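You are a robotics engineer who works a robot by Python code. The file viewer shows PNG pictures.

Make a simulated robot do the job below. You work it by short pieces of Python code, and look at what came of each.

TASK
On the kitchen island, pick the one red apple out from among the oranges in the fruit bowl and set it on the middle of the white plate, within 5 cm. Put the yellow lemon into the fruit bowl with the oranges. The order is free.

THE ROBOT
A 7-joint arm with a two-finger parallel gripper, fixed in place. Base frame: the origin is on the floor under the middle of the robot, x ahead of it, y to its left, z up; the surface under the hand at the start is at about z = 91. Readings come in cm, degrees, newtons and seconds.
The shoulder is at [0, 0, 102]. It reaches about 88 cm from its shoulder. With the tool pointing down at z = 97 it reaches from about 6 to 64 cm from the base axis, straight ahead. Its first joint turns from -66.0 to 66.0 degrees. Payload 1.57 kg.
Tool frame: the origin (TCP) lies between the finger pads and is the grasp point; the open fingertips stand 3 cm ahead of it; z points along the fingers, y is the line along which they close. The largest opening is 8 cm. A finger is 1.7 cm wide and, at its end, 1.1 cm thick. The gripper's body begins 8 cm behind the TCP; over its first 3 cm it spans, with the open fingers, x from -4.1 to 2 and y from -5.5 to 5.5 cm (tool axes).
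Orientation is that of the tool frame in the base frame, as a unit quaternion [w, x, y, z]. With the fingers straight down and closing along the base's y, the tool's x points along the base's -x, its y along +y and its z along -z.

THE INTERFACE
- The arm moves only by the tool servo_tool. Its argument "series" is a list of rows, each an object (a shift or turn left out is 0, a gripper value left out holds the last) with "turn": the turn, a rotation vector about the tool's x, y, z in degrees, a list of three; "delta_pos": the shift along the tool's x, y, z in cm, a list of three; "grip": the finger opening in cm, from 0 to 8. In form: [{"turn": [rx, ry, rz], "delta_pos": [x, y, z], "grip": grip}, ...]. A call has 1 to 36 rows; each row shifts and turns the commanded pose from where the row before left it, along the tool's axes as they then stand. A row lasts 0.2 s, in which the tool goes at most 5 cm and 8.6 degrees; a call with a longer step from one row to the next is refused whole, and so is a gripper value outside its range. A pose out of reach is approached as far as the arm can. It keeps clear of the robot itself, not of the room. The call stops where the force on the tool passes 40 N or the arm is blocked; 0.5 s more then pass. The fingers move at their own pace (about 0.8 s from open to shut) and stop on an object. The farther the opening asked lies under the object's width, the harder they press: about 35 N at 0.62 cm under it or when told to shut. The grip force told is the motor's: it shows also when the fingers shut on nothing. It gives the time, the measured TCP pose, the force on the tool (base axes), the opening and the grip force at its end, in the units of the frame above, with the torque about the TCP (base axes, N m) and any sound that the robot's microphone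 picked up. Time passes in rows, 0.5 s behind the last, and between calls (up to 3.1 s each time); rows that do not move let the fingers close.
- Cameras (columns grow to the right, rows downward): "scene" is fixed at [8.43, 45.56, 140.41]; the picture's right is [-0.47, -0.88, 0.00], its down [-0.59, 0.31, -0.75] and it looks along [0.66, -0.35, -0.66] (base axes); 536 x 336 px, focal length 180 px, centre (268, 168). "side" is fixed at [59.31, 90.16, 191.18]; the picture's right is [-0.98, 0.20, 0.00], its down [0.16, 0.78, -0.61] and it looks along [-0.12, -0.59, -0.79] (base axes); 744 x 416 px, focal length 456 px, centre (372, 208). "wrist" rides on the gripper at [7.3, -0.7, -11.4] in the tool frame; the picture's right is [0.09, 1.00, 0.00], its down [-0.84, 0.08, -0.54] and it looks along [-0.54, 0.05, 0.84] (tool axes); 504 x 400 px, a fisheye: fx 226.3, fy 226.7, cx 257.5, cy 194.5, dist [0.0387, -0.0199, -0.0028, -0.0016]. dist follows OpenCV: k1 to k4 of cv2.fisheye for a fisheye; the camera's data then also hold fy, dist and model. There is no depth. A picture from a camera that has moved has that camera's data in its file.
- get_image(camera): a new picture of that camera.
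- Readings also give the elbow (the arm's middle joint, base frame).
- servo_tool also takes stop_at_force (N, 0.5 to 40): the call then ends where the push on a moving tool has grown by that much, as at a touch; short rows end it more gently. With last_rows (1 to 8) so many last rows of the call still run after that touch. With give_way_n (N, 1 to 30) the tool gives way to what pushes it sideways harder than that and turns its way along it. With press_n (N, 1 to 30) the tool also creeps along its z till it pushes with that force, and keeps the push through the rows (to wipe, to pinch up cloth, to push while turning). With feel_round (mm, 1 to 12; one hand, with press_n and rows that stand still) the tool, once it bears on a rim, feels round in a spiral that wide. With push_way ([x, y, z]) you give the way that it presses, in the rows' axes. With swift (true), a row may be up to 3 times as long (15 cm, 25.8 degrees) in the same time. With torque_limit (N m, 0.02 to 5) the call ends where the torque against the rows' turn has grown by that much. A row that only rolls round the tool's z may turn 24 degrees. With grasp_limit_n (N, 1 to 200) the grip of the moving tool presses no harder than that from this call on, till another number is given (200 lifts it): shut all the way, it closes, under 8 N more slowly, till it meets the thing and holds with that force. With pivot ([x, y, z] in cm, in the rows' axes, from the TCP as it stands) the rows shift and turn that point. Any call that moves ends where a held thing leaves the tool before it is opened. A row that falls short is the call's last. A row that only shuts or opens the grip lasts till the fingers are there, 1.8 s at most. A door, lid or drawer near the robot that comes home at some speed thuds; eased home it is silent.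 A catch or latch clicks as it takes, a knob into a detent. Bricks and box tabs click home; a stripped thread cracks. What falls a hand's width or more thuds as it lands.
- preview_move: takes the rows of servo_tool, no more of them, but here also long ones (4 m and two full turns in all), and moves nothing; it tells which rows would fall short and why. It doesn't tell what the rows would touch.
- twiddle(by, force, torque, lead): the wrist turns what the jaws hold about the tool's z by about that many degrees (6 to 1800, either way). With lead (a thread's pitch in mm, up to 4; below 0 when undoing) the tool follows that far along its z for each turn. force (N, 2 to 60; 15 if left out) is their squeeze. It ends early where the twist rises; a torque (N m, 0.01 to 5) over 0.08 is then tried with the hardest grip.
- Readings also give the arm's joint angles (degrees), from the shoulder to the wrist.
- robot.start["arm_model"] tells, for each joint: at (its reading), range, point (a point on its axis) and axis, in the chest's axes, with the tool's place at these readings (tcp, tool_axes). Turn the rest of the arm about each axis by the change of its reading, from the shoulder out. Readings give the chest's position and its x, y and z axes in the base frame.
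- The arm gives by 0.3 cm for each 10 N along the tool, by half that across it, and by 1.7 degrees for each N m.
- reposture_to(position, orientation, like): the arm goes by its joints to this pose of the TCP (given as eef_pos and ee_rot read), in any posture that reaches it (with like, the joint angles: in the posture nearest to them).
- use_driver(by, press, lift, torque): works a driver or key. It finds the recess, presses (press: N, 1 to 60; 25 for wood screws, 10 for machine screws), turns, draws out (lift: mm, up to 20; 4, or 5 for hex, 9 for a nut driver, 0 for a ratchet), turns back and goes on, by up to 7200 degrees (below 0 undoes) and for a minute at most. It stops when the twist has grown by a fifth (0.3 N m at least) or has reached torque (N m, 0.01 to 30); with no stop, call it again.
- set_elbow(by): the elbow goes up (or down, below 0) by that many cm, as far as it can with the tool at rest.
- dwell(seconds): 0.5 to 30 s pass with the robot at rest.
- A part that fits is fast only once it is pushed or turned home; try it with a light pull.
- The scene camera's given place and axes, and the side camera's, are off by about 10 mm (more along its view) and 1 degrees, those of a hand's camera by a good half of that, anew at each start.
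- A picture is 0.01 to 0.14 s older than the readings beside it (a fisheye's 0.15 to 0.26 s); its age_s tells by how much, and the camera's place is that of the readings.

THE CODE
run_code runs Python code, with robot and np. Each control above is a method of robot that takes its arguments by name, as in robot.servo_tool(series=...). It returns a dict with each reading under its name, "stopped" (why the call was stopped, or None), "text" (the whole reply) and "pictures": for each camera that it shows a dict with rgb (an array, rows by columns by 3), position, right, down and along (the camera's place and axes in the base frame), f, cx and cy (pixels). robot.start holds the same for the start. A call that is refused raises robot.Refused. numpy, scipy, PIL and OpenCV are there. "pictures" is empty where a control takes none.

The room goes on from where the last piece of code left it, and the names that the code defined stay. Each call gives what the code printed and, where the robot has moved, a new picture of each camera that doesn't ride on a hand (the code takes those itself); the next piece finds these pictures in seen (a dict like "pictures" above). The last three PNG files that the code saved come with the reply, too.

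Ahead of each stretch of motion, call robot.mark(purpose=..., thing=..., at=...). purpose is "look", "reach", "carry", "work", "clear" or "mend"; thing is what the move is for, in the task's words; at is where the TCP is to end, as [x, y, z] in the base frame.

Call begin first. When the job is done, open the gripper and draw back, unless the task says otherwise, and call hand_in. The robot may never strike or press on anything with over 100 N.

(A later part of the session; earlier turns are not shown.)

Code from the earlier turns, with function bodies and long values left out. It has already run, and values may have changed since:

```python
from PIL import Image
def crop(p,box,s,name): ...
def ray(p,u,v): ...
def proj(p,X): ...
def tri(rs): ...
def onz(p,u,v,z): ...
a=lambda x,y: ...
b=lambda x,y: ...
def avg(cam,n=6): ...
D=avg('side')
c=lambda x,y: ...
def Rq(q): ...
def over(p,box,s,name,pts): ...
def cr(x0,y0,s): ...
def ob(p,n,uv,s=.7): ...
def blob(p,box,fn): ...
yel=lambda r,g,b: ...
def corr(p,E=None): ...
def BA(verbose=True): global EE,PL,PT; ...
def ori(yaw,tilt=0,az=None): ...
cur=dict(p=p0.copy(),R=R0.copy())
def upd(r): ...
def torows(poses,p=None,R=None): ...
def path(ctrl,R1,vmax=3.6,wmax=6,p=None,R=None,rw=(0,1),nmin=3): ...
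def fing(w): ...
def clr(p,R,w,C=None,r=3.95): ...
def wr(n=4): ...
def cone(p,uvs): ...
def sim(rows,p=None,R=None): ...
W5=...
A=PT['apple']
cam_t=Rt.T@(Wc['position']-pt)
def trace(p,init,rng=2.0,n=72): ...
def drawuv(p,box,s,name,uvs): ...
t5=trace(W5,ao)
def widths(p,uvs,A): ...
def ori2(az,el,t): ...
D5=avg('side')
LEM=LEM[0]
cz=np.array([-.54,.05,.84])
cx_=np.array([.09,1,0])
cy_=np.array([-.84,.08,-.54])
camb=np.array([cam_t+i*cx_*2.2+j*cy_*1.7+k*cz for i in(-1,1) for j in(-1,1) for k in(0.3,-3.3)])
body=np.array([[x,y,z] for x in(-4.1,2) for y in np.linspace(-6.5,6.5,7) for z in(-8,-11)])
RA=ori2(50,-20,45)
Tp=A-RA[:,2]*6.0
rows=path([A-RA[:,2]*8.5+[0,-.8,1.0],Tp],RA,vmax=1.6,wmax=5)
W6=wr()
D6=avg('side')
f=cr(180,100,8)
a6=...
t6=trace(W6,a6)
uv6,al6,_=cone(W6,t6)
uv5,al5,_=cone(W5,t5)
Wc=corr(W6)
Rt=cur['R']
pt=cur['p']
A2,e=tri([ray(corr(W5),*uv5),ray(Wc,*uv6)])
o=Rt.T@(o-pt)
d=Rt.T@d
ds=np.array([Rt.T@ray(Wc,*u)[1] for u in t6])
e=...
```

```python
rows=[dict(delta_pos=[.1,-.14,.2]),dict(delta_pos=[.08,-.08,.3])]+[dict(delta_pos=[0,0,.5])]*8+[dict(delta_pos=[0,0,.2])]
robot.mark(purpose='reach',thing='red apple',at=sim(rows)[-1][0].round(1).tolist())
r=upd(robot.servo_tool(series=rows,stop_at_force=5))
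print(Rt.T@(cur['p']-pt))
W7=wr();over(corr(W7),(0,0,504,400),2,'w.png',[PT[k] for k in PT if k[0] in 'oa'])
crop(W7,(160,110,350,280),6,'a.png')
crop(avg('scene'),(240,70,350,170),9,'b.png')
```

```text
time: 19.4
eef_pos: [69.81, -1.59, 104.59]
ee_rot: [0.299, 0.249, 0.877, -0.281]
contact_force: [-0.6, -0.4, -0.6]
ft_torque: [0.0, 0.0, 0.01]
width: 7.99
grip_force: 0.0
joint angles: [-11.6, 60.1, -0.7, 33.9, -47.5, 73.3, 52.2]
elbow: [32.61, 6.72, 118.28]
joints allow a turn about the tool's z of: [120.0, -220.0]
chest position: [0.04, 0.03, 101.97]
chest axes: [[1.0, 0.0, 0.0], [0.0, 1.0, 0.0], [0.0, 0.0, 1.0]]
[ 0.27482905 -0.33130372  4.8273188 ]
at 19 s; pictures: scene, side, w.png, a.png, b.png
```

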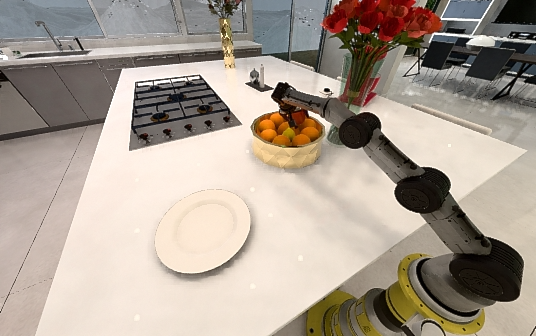

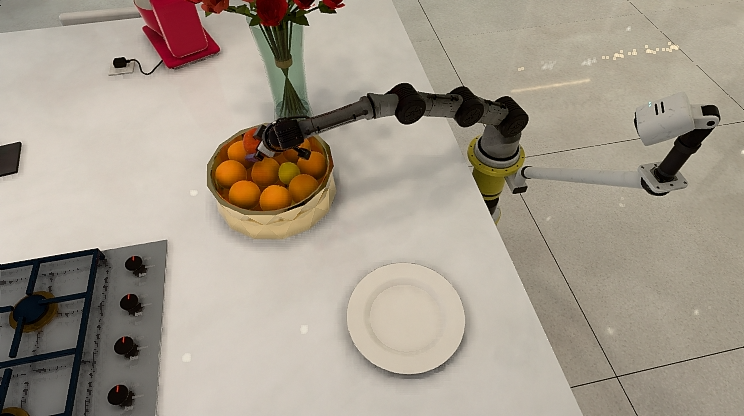

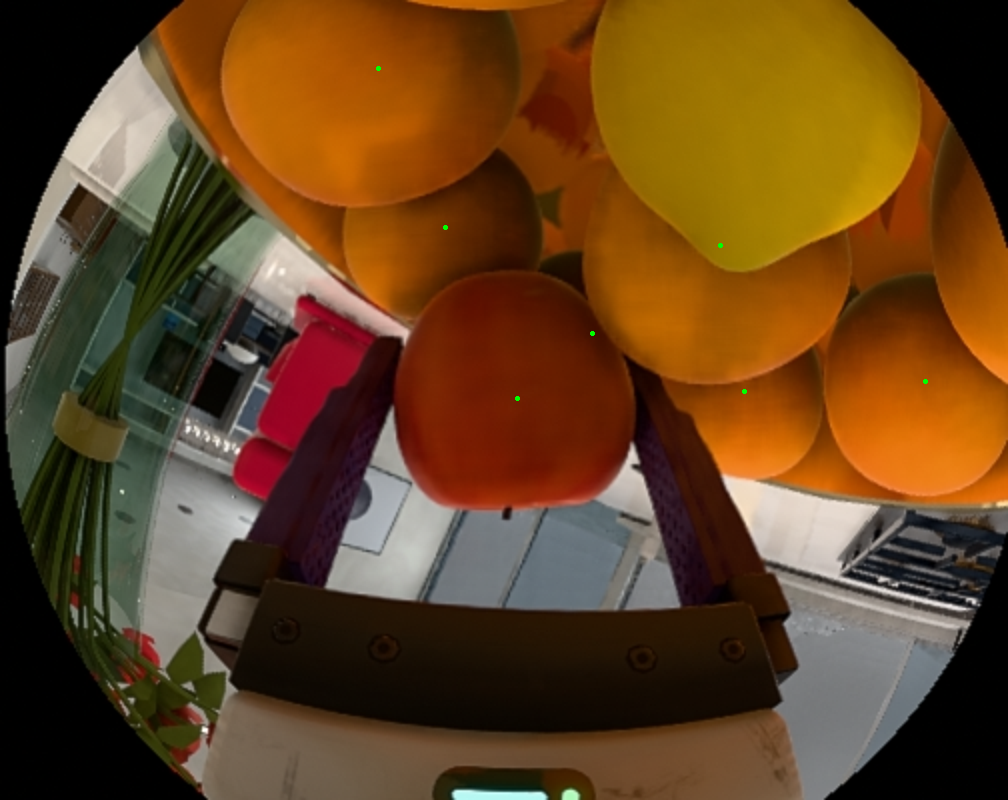

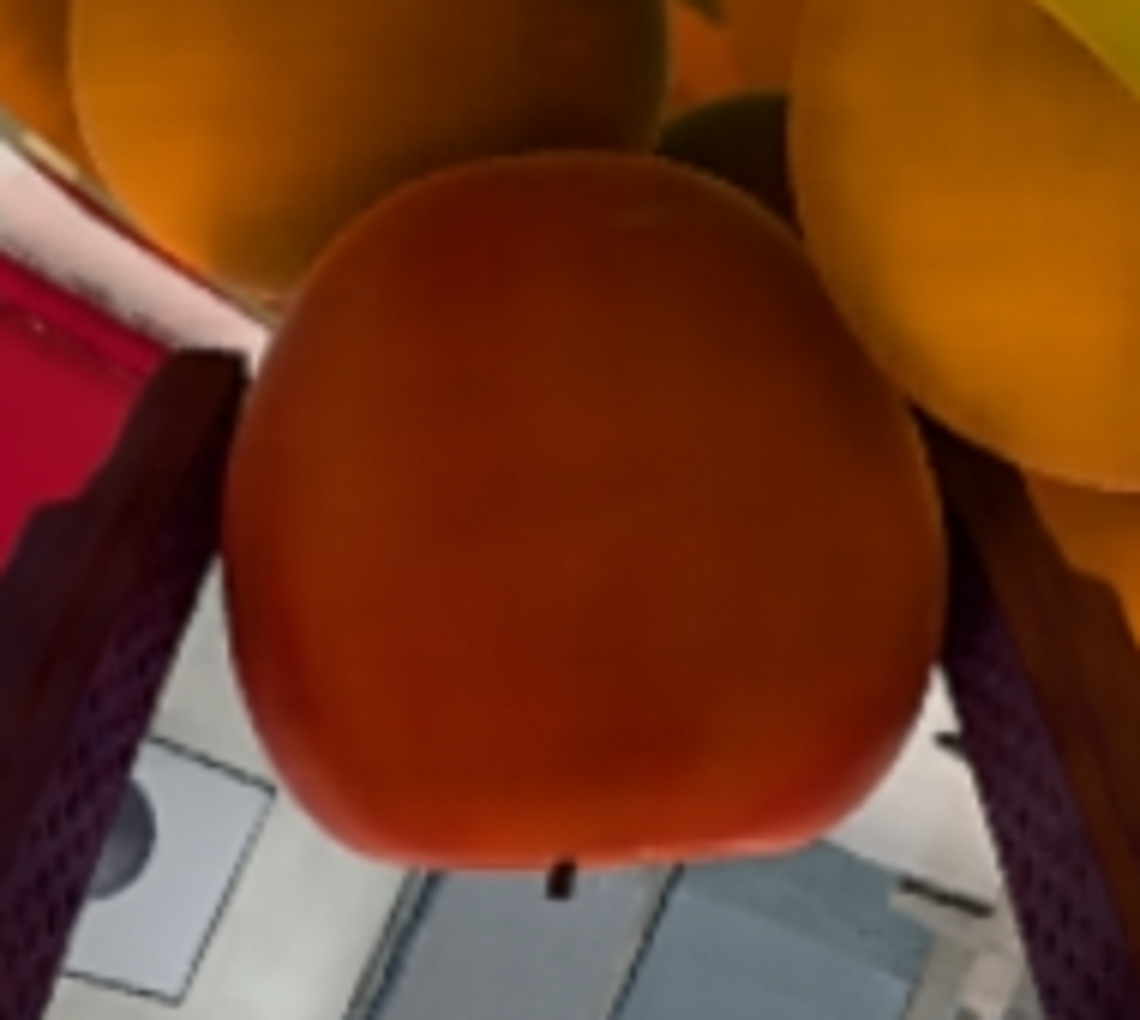

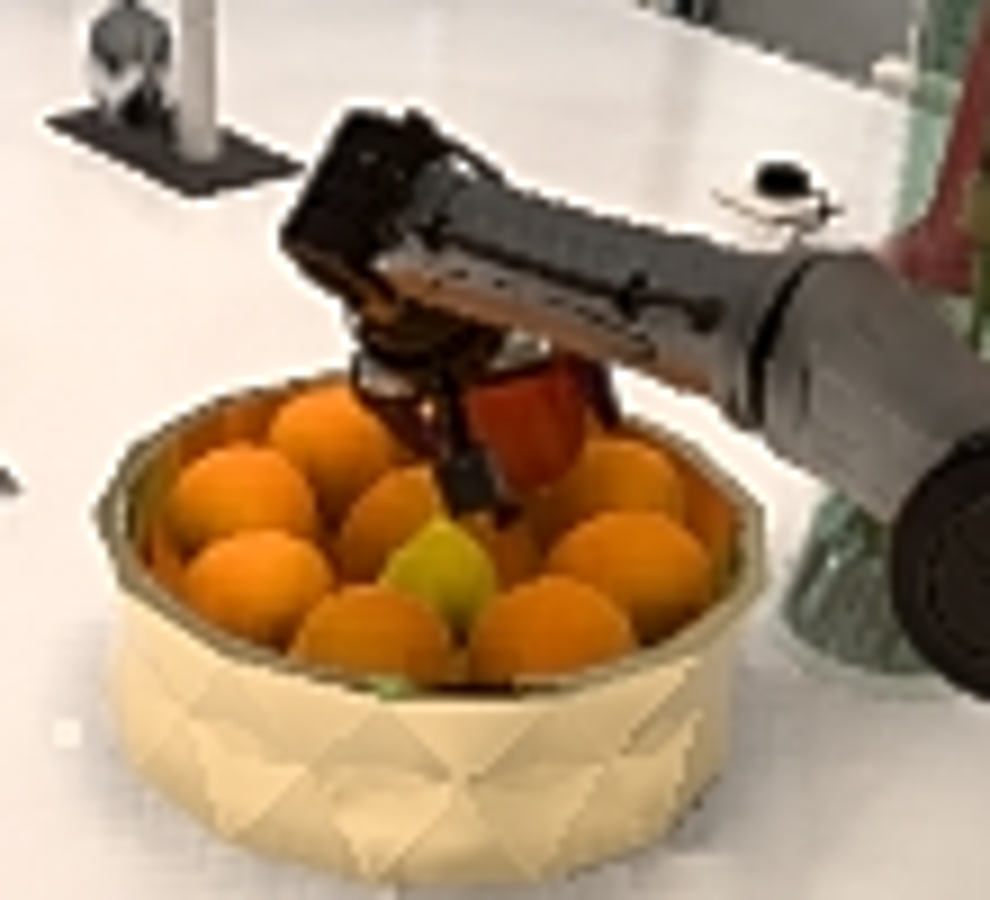

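```python
r=upd(robot.servo_tool(series=[dict(grip=0)],grasp_limit_n=24))
W8=wr();crop(W8,(160,110,350,280),6,'a.png')
RP=ori(25,42)
TP=np.array([PL[0],PL[1],95.3])-RP[:,2]*.9
rowsC=path([cur['p']+[-1,.8,7.5],[60,18,114],TP+[1,-2,13],TP+[0,0,2.8]],RP,vmax=3.8,rw=(.08,.9))
print(len(rowsC),robot.preview_move(series=rowsC)['text'])
for q,Q in sim(rowsC):
    wv=q-Q[:,2]*22.1;print(q.round(1),wv.round(1),np.linalg.norm(wv-[0,0,102]).round(1),np.degrees(np.arctan2(wv[1],wv[0])).round(),(q+camb@Q.T)[:,2].min().round(1))
```

```text
time: 20.1
eef_pos: [69.81, -1.57, 104.57]
ee_rot: [0.299, 0.249, 0.877, -0.281]
contact_force: [-0.2, 0.7, -0.3]
mean force: [0.19, 0.23, -0.36]
ft_torque: [-0.02, 0.01, 0.0]
width: 7.67
grip_force: 23.8
joint angles: [-11.7, 60.2, -0.7, 33.9, -47.5, 73.4, 52.2]
elbow: [32.44, 6.83, 118.1]
joints allow a turn about the tool's z of: [120.0, -220.0]
chest position: [0.04, 0.03, 101.97]
chest axes: [[1.0, 0.0, 0.0], [0.0, 1.0, 0.0], [0.0, 0.0, 1.0]]
27 every row is in reach
[ 69.8  -1.5 104.9] [ 61.3  12.7 119.5] 65.0 12.0 104.8
[ 69.6  -1.4 105.8] [ 61.1  12.8 120.4] 65.1 12.0 105.6
[ 69.3  -1.  107.1] [ 60.8  13.2 121.8] 65.3 12.0 107.0
[ 6.880e+01 -1.000e-01  1.088e+02] [ 60.3  14.1 123.5] 65.5 13.0 108.7
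[ 67.9   1.5 110.5] [ 59.4  15.6 125.2] 65.6 15.0 110.4
[ 66.8   3.6 111.8] [ 58.   17.5 126.6] 65.4 17.0 111.8
[ 65.5   6.2 112.7] [ 56.2  19.6 127.6] 64.8 19.0 112.7
[ 64.2   9.1 113.1] [ 54.2  21.7 128.2] 64.0 22.0 113.3
[ 62.8  11.9 113.3] [ 52.   23.5 128.7] 63.0 24.0 113.7
[ 61.3  14.7 113.3] [ 49.7  25.  129. ] 61.9 27.0 114.0
[ 59.9  17.5 113.2] [ 47.4  26.3 129.2] 60.7 29.0 114.1
[ 58.3  20.3 113.1] [ 45.2  27.4 129.3] 59.5 31.0 114.1
[ 56.8  23.1 112.8] [ 43.   28.4 129.3] 58.3 33.0 114.0
[ 55.2  25.8 112.5] [ 41.   29.2 129.1] 57.2 35.0 113.8
[ 53.6  28.5 112.1] [ 39.2  30.1 128.8] 56.2 37.0 113.5
[ 52.   31.2 111.7] [ 37.5  31.  128.4] 55.4 40.0 113.1
[ 50.4  33.9 111.2] [ 36.   32.  127.9] 54.7 42.0 112.6
[ 48.7  36.6 110.5] [ 34.6  33.2 127.1] 54.1 44.0 111.9
[ 47.2  39.2 109.6] [ 33.3  34.6 126.1] 53.7 46.0 110.9
[ 45.7  41.7 108.3] [ 32.1  36.2 124.8] 53.4 48.0 109.6
[ 44.4  43.9 106.8] [ 30.9  37.9 123.2] 53.3 51.0 108.0
[ 43.3  45.7 105. ] [ 29.9  39.5 121.4] 53.2 53.0 106.2
[ 42.5  47.  103.1] [ 29.1  40.8 119.5] 53.1 54.0 104.3
[ 42.1  47.9 101.3] [ 28.7  41.6 117.8] 52.9 55.0 102.6
[41.8 48.3 99.9] [ 28.4  42.1 116.4] 52.8 56.0 101.2
[41.7 48.6 99.1] [ 28.3  42.3 115.5] 52.7 56.0 100.3
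[41.7 48.6 98.8] [ 28.3  42.4 115.2] 52.6 56.0 100.0
at 20 s; pictures: scene, side, a.png
```

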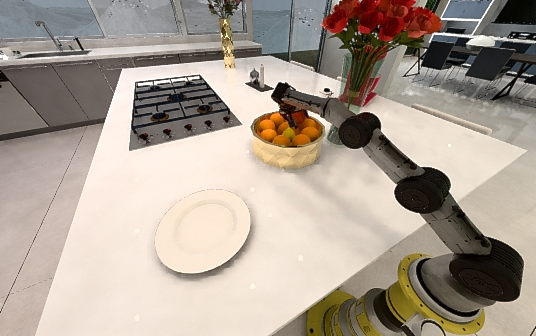

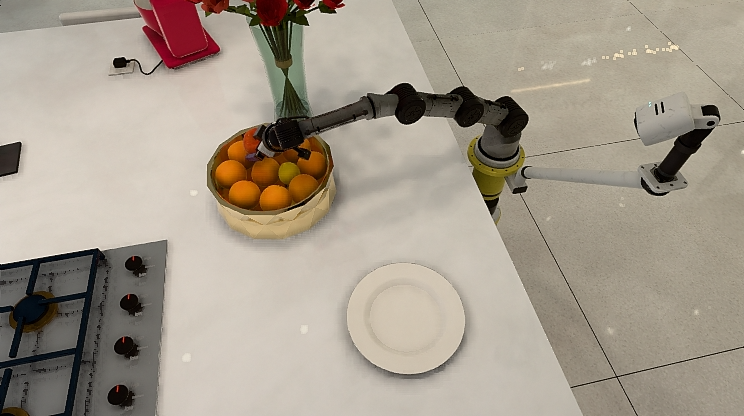

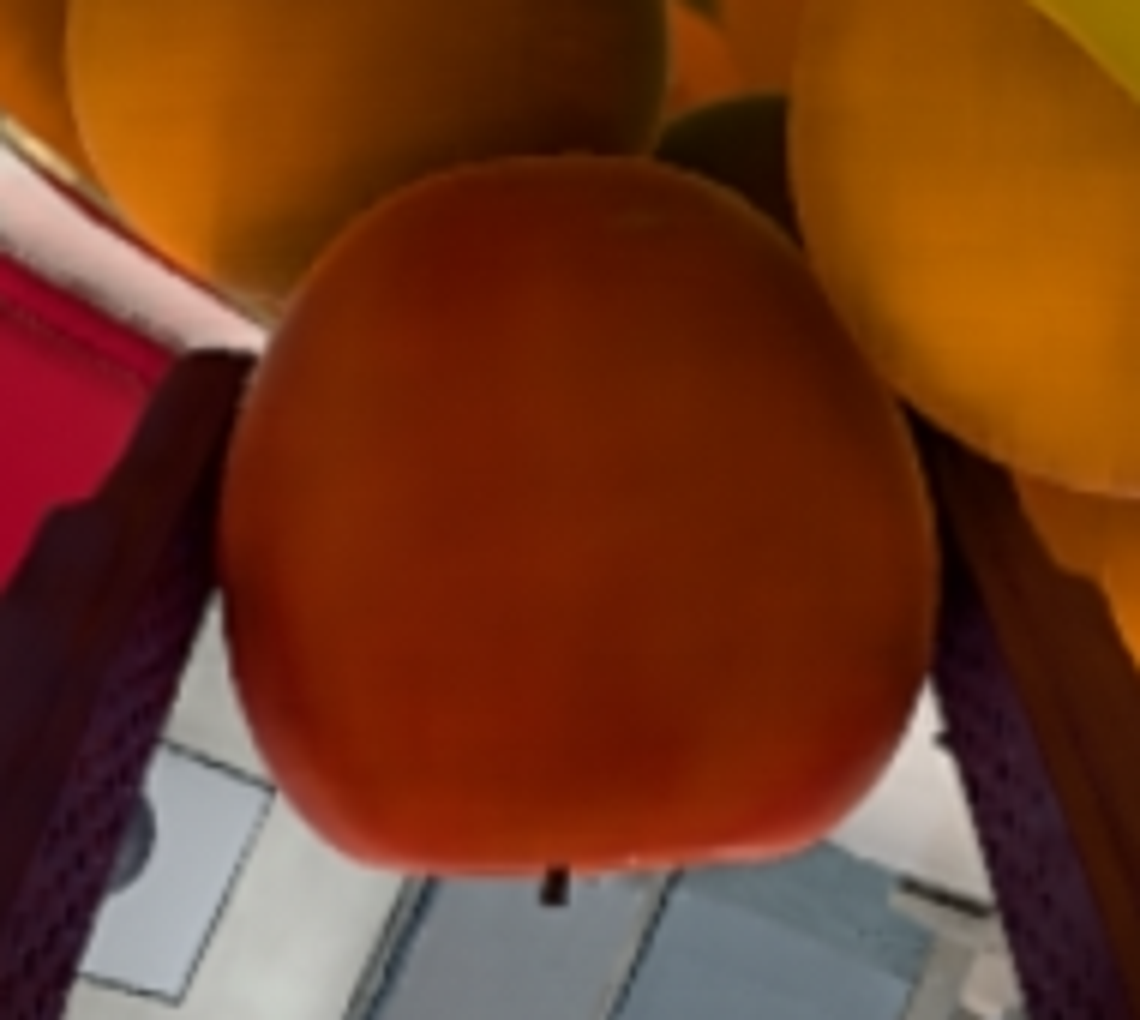

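```python
rowsC=path([cur['p']+[-2,.3,7.5],[58,18,114],TP+[1,-2,13],TP+[0,0,2.2]],RP,vmax=3.8,wmax=6.8,rw=(.08,.9))
pv=robot.preview_move(series=rowsC)['text'];print(pv);assert 'every row' in pv
robot.mark(purpose='carry',thing='red apple',at=TP.round(1).tolist())
r=upd(robot.servo_tool(series=rowsC))
W9=wr();over(corr(W9),(0,0,504,400),2,'w.png',[[PL[0],PL[1],91]])
S9=avg('scene');S9['cam']='scene';D9=avg('side');D9['cam']='side'
over(corr(S9),(140,170,270,290),7,'a.png',[[PL[0],PL[1],z] for z in(91,94,98,102)])
over(corr(D9),(335,235,485,385),6,'b.png',[[PL[0],PL[1],z] for z in(91,94,98,102)])
```

```text
every row is in reach
time: 25.4
eef_pos: [41.76, 48.84, 98.19]
ee_rot: [0.348, -0.202, 0.912, 0.078]
contact_force: [-0.2, -0.1, -2.1]
ft_torque: [0.03, 0.02, 0.01]
width: 7.66
grip_force: 22.8
joint angles: [-56.2, 28.8, 22.0, 71.1, -46.2, 28.6, 67.0]
elbow: [13.97, 20.9, 127.59]
joints allow a turn about the tool's z of: [110.0, -240.0]
chest position: [0.04, 0.03, 101.97]
chest axes: [[1.0, 0.0, 0.0], [0.0, 1.0, 0.0], [0.0, 0.0, 1.0]]
at 25 s; pictures: scene, side, w.png, a.png, b.png
```

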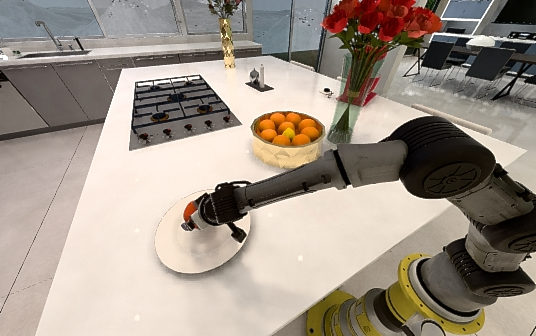

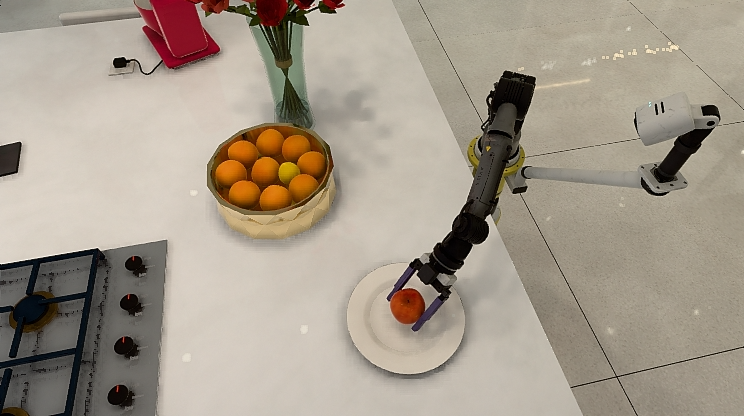

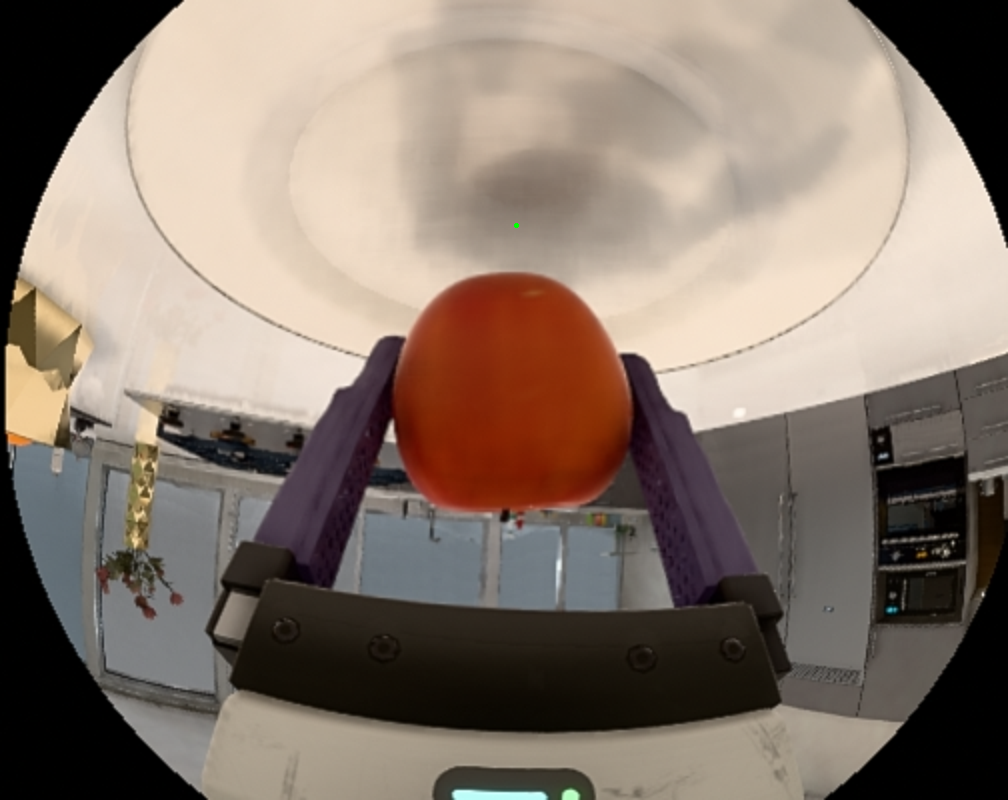

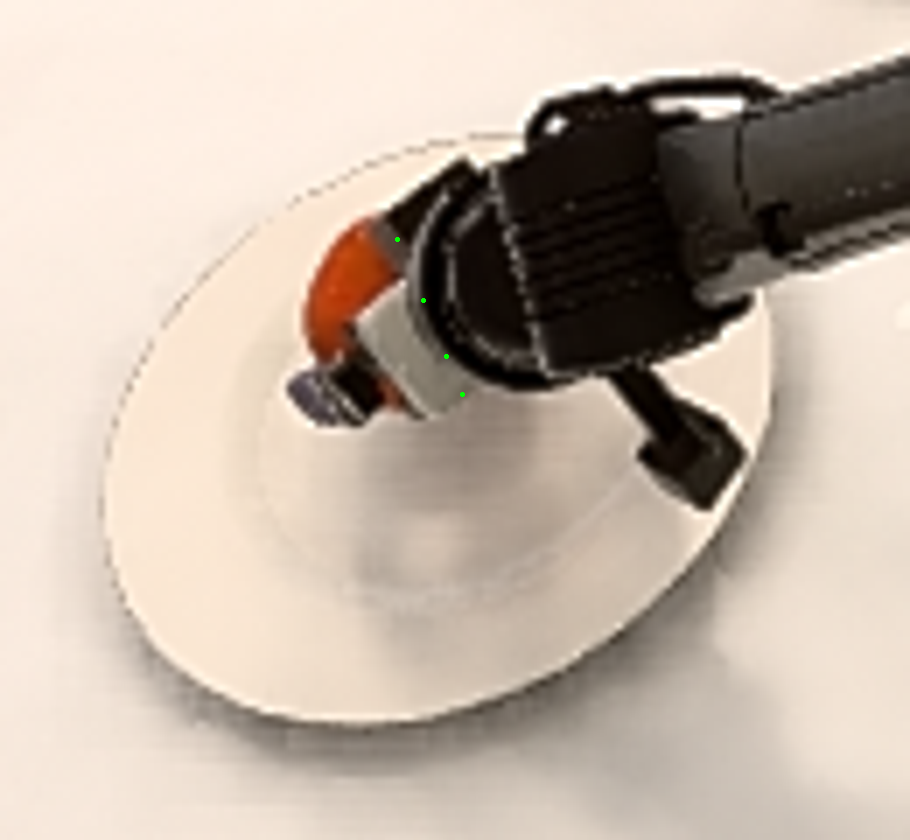

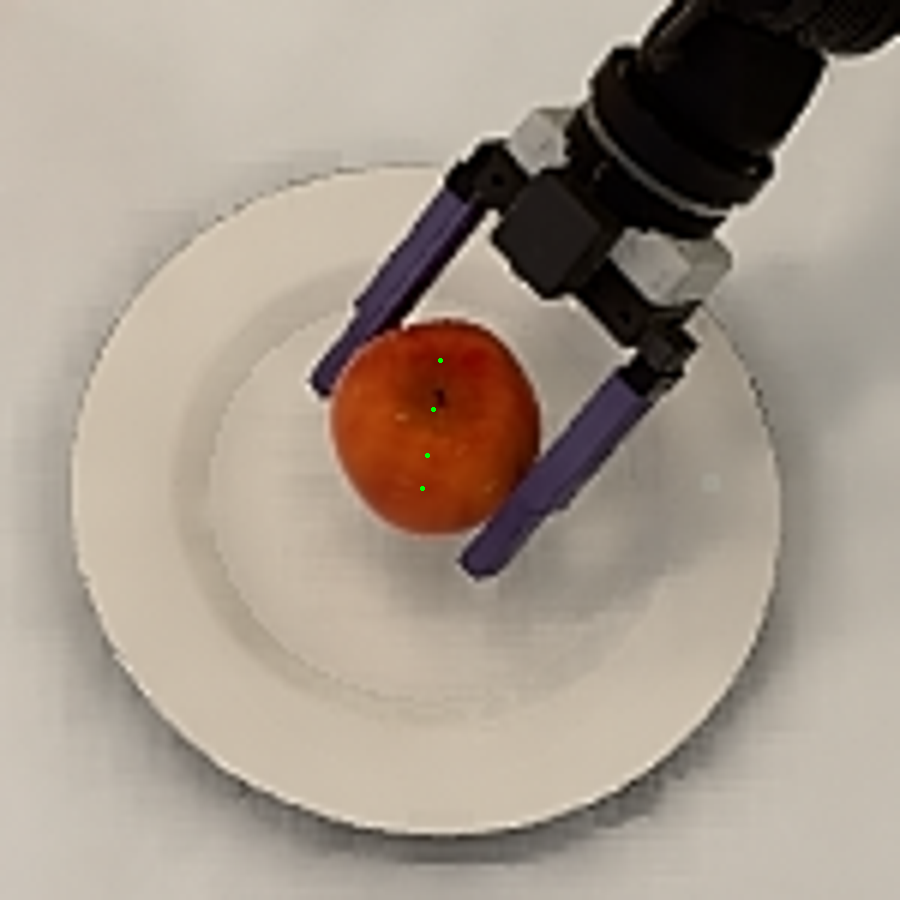

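```python
dn=(cur['R'].T@np.array([0,0,-.3])).round(4).tolist()
r=upd(robot.servo_tool(series=[dict(delta_pos=dn)]*13,stop_at_force=3.0))
W10=wr();over(corr(W10),(0,0,504,400),2,'w.png',[[PL[0],PL[1],91]])
```

```text
time: 28.0
eef_pos: [41.87, 48.82, 95.67]
ee_rot: [0.349, -0.201, 0.912, 0.077]
contact_force: [-0.1, 0.7, 0.1]
ft_torque: [-0.02, 0.07, -0.03]
width: 7.66
grip_force: 22.4
joint angles: [-56.2, 31.5, 21.0, 73.2, -51.5, 26.2, 72.9]
elbow: [14.65, 21.75, 126.44]
joints allow a turn about the tool's z of: [110.0, -250.0]
chest position: [0.04, 0.03, 101.97]
chest axes: [[1.0, 0.0, 0.0], [0.0, 1.0, 0.0], [0.0, 0.0, 1.0]]
stopped in row 11: the force on the tool changed by as much as was asked; the commanded pose now lies on the row's line, as far along as the tool got
at 28 s; pictures: scene, side, w.png
```

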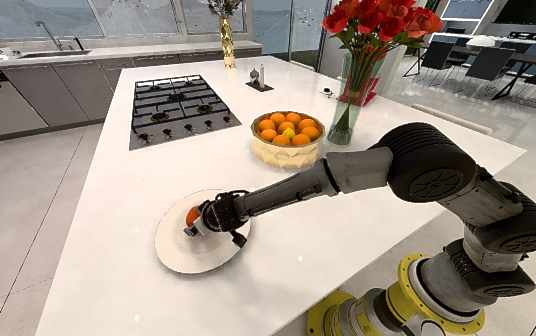

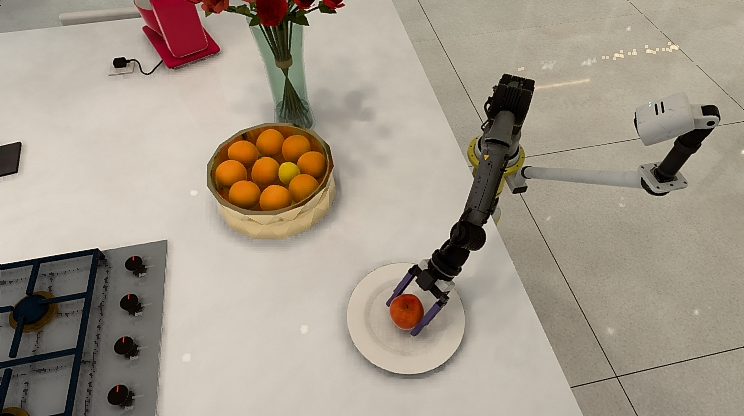

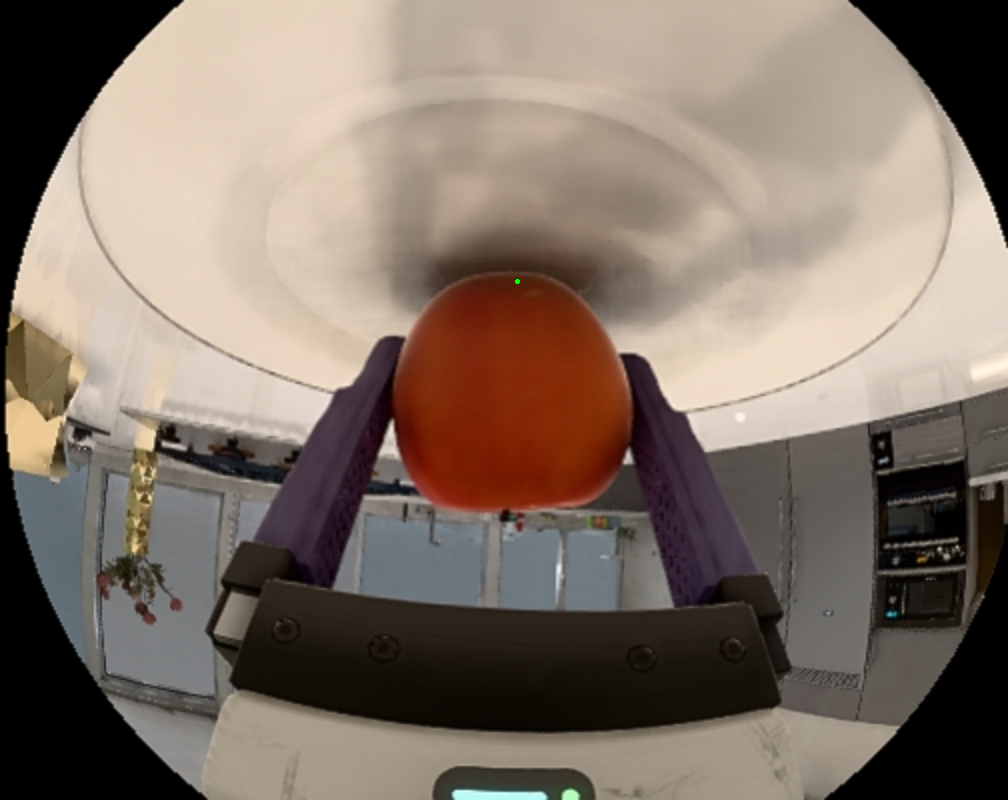

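```python
back=[dict(delta_pos=[0,0,-s]) for s in(.3,.5,.6,.7,.8,1.0,1.4,1.8)]
up=cur['R'].T@np.array([0,0,1.]);zb=np.array([0,0,-1.])
for k,s in zip((.1,.3,.5,.7,.9,1,1),(2.3,2.8,3,3,2.6,1.7,.7)):
    d=zb*(1-k)+up*k;back.append(dict(delta_pos=(d/np.linalg.norm(d)*s).round(3).tolist()))
pv=robot.preview_move(series=back)['text'];q,Q=sim(back)[-1];print(pv,q,q-Q[:,2]*22.1);assert 'every row' in pv
robot.mark(purpose='clear',thing='red apple',at=q.round(1).tolist())
r=upd(robot.servo_tool(series=[dict(grip=8),{}]+back))
W11=wr();over(corr(W11),(0,0,504,400),2,'w.png',[[PL[0],PL[1],91]])
S11=avg('scene');S11['cam']='scene';D11=avg('side');D11['cam']='side'
crop(D11,(190,100,490,390),3,'b.png');crop(S11,(140,90,370,290),4,'a.png')
```

```text
every row is in reach [ 33.31851484  44.85420706 115.93017722] [ 19.9325954   38.6489448  132.38380542]
time: 31.7
eef_pos: [33.17, 44.87, 115.93]
ee_rot: [0.348, -0.202, 0.912, 0.078]
contact_force: [-0.3, -0.6, -0.3]
ft_torque: [0.0, 0.02, -0.01]
width: 8.01
grip_force: 0.0
joint angles: [-63.0, 13.6, 10.2, 78.2, -33.3, 48.1, 54.1]
elbow: [6.56, 12.89, 135.61]
joints allow a turn about the tool's z of: [120.0, -220.0]
chest position: [0.04, 0.03, 101.97]
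chest axes: [[1.0, 0.0, 0.0], [0.0, 1.0, 0.0], [0.0, 0.0, 1.0]]
at 32 s; pictures: scene, side, w.png, b.png, a.png
```

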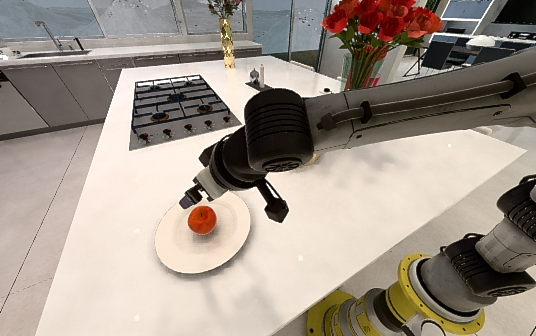

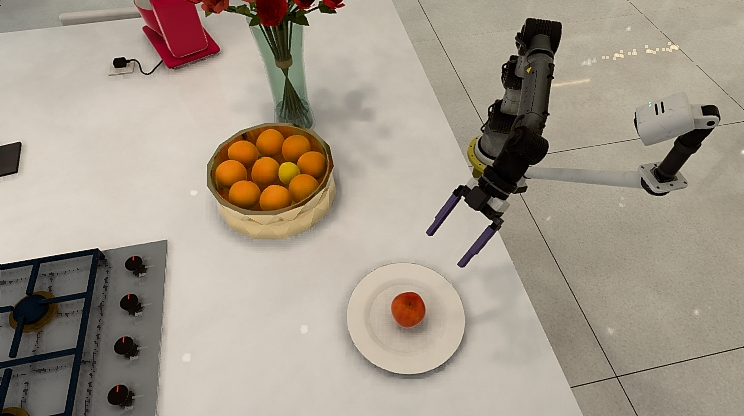

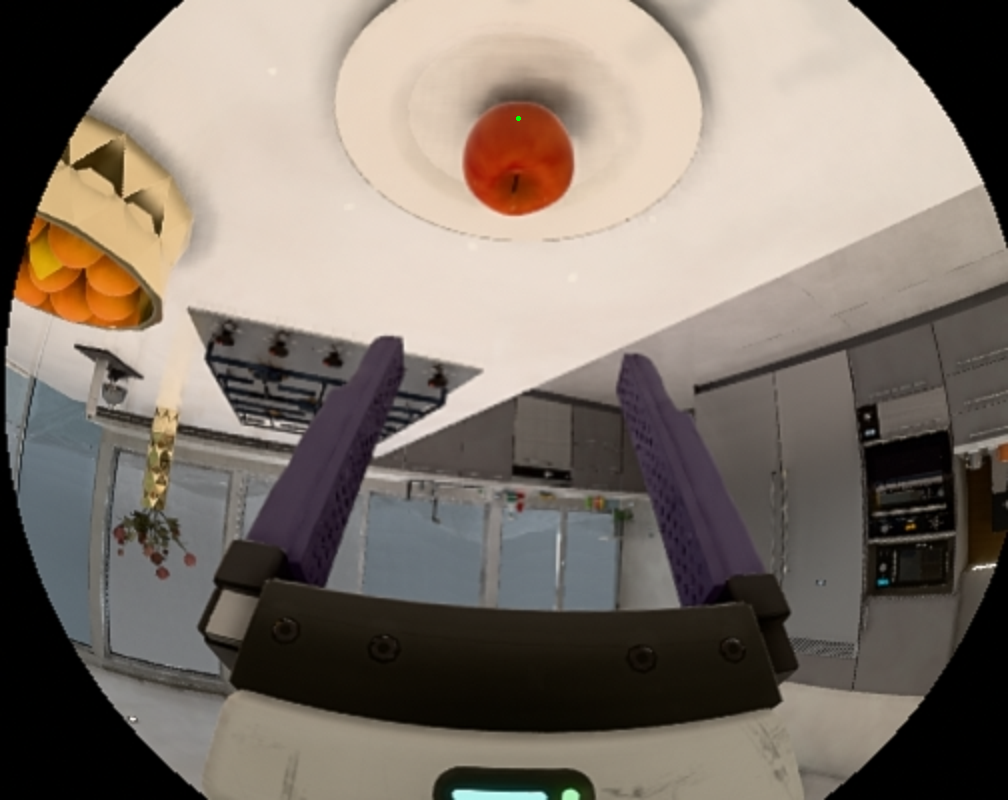

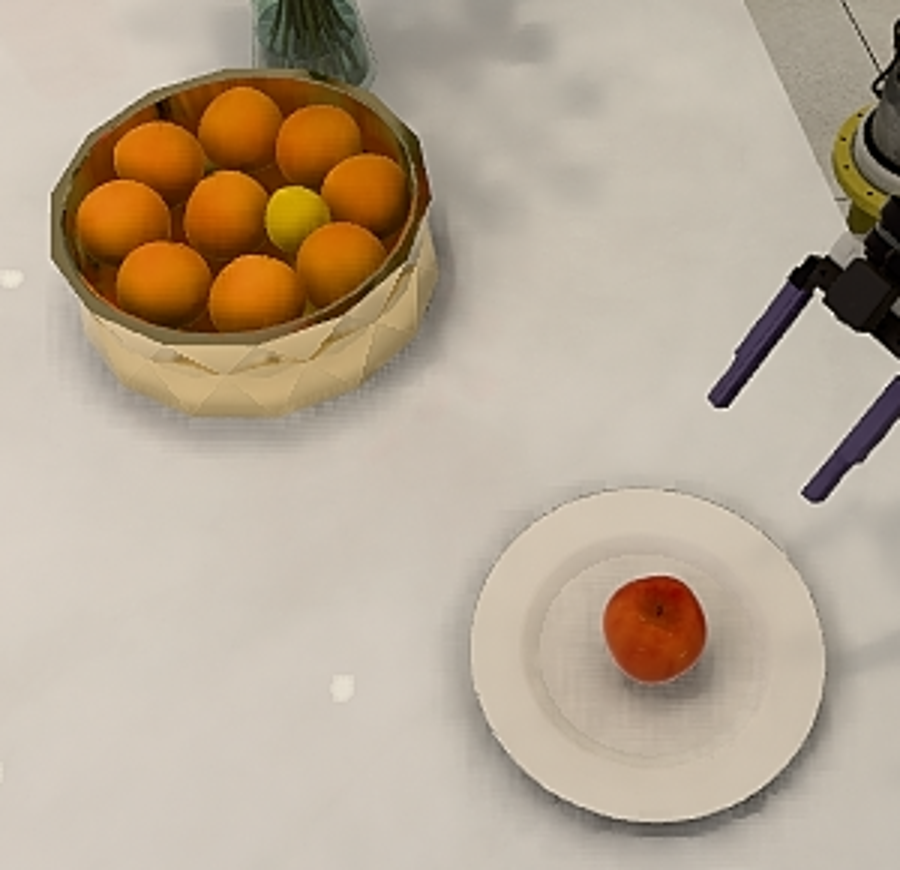

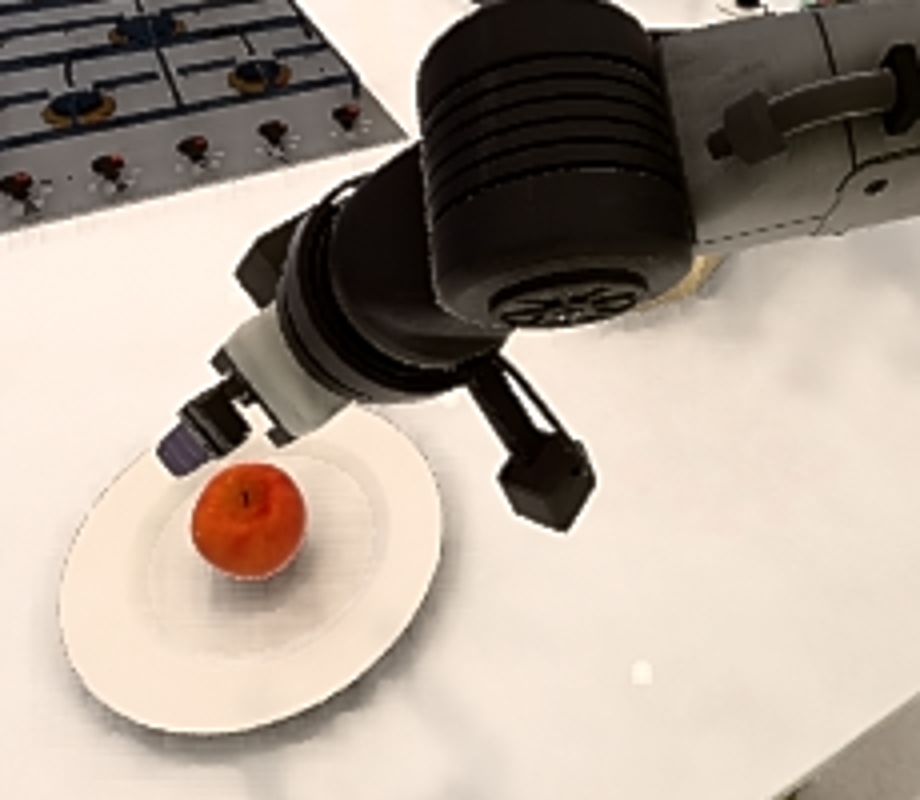

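```python
red=lambda r,g,b:(g<.55*r)&(b<.4*r)
D12=avg('side');D12['cam']='side'
ud=blob(D12,(385,285,432,335),red);print(ud,blob(D11,(385,285,432,335),red))
X,e=tri([ray(corr(S11),*blob(S11,(185,203,220,238),red)),ray(corr(D12),*ud),ray(corr(W11),*blob(W11,(225,45,292,112),red))])
print(X,e,'offset',np.linalg.norm(X[:2]-PL[:2]))
Image.fromarray(np.clip(np.abs(D12['rgb'].astype(int)-D['rgb'])*3,0,255).astype(np.uint8)).resize((1116,624)).save('b.png')
```

```text
(np.float64(407.9802197802198), np.float64(308.8615384615385)) (np.float64(407.9637760702525), np.float64(308.85181119648735))
[41.88 49.14 95.45] [0.2, 0.09, 0.25] offset 0.41692769403875946
at 32 s; pictures: b.png
```

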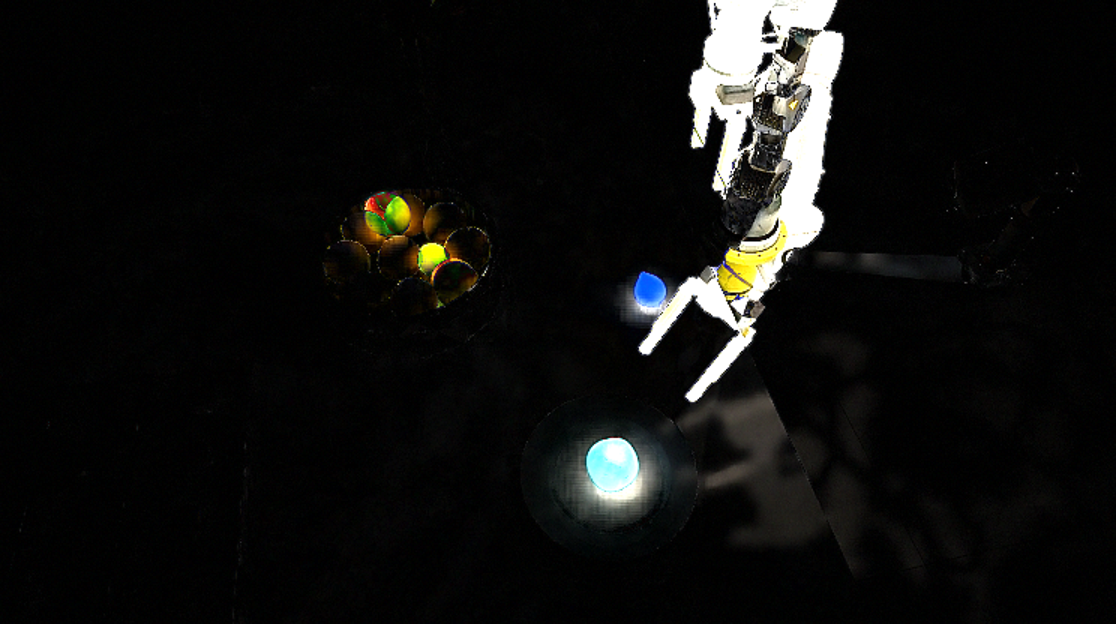

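Request:
hand_in()

```text
Handed in.
```

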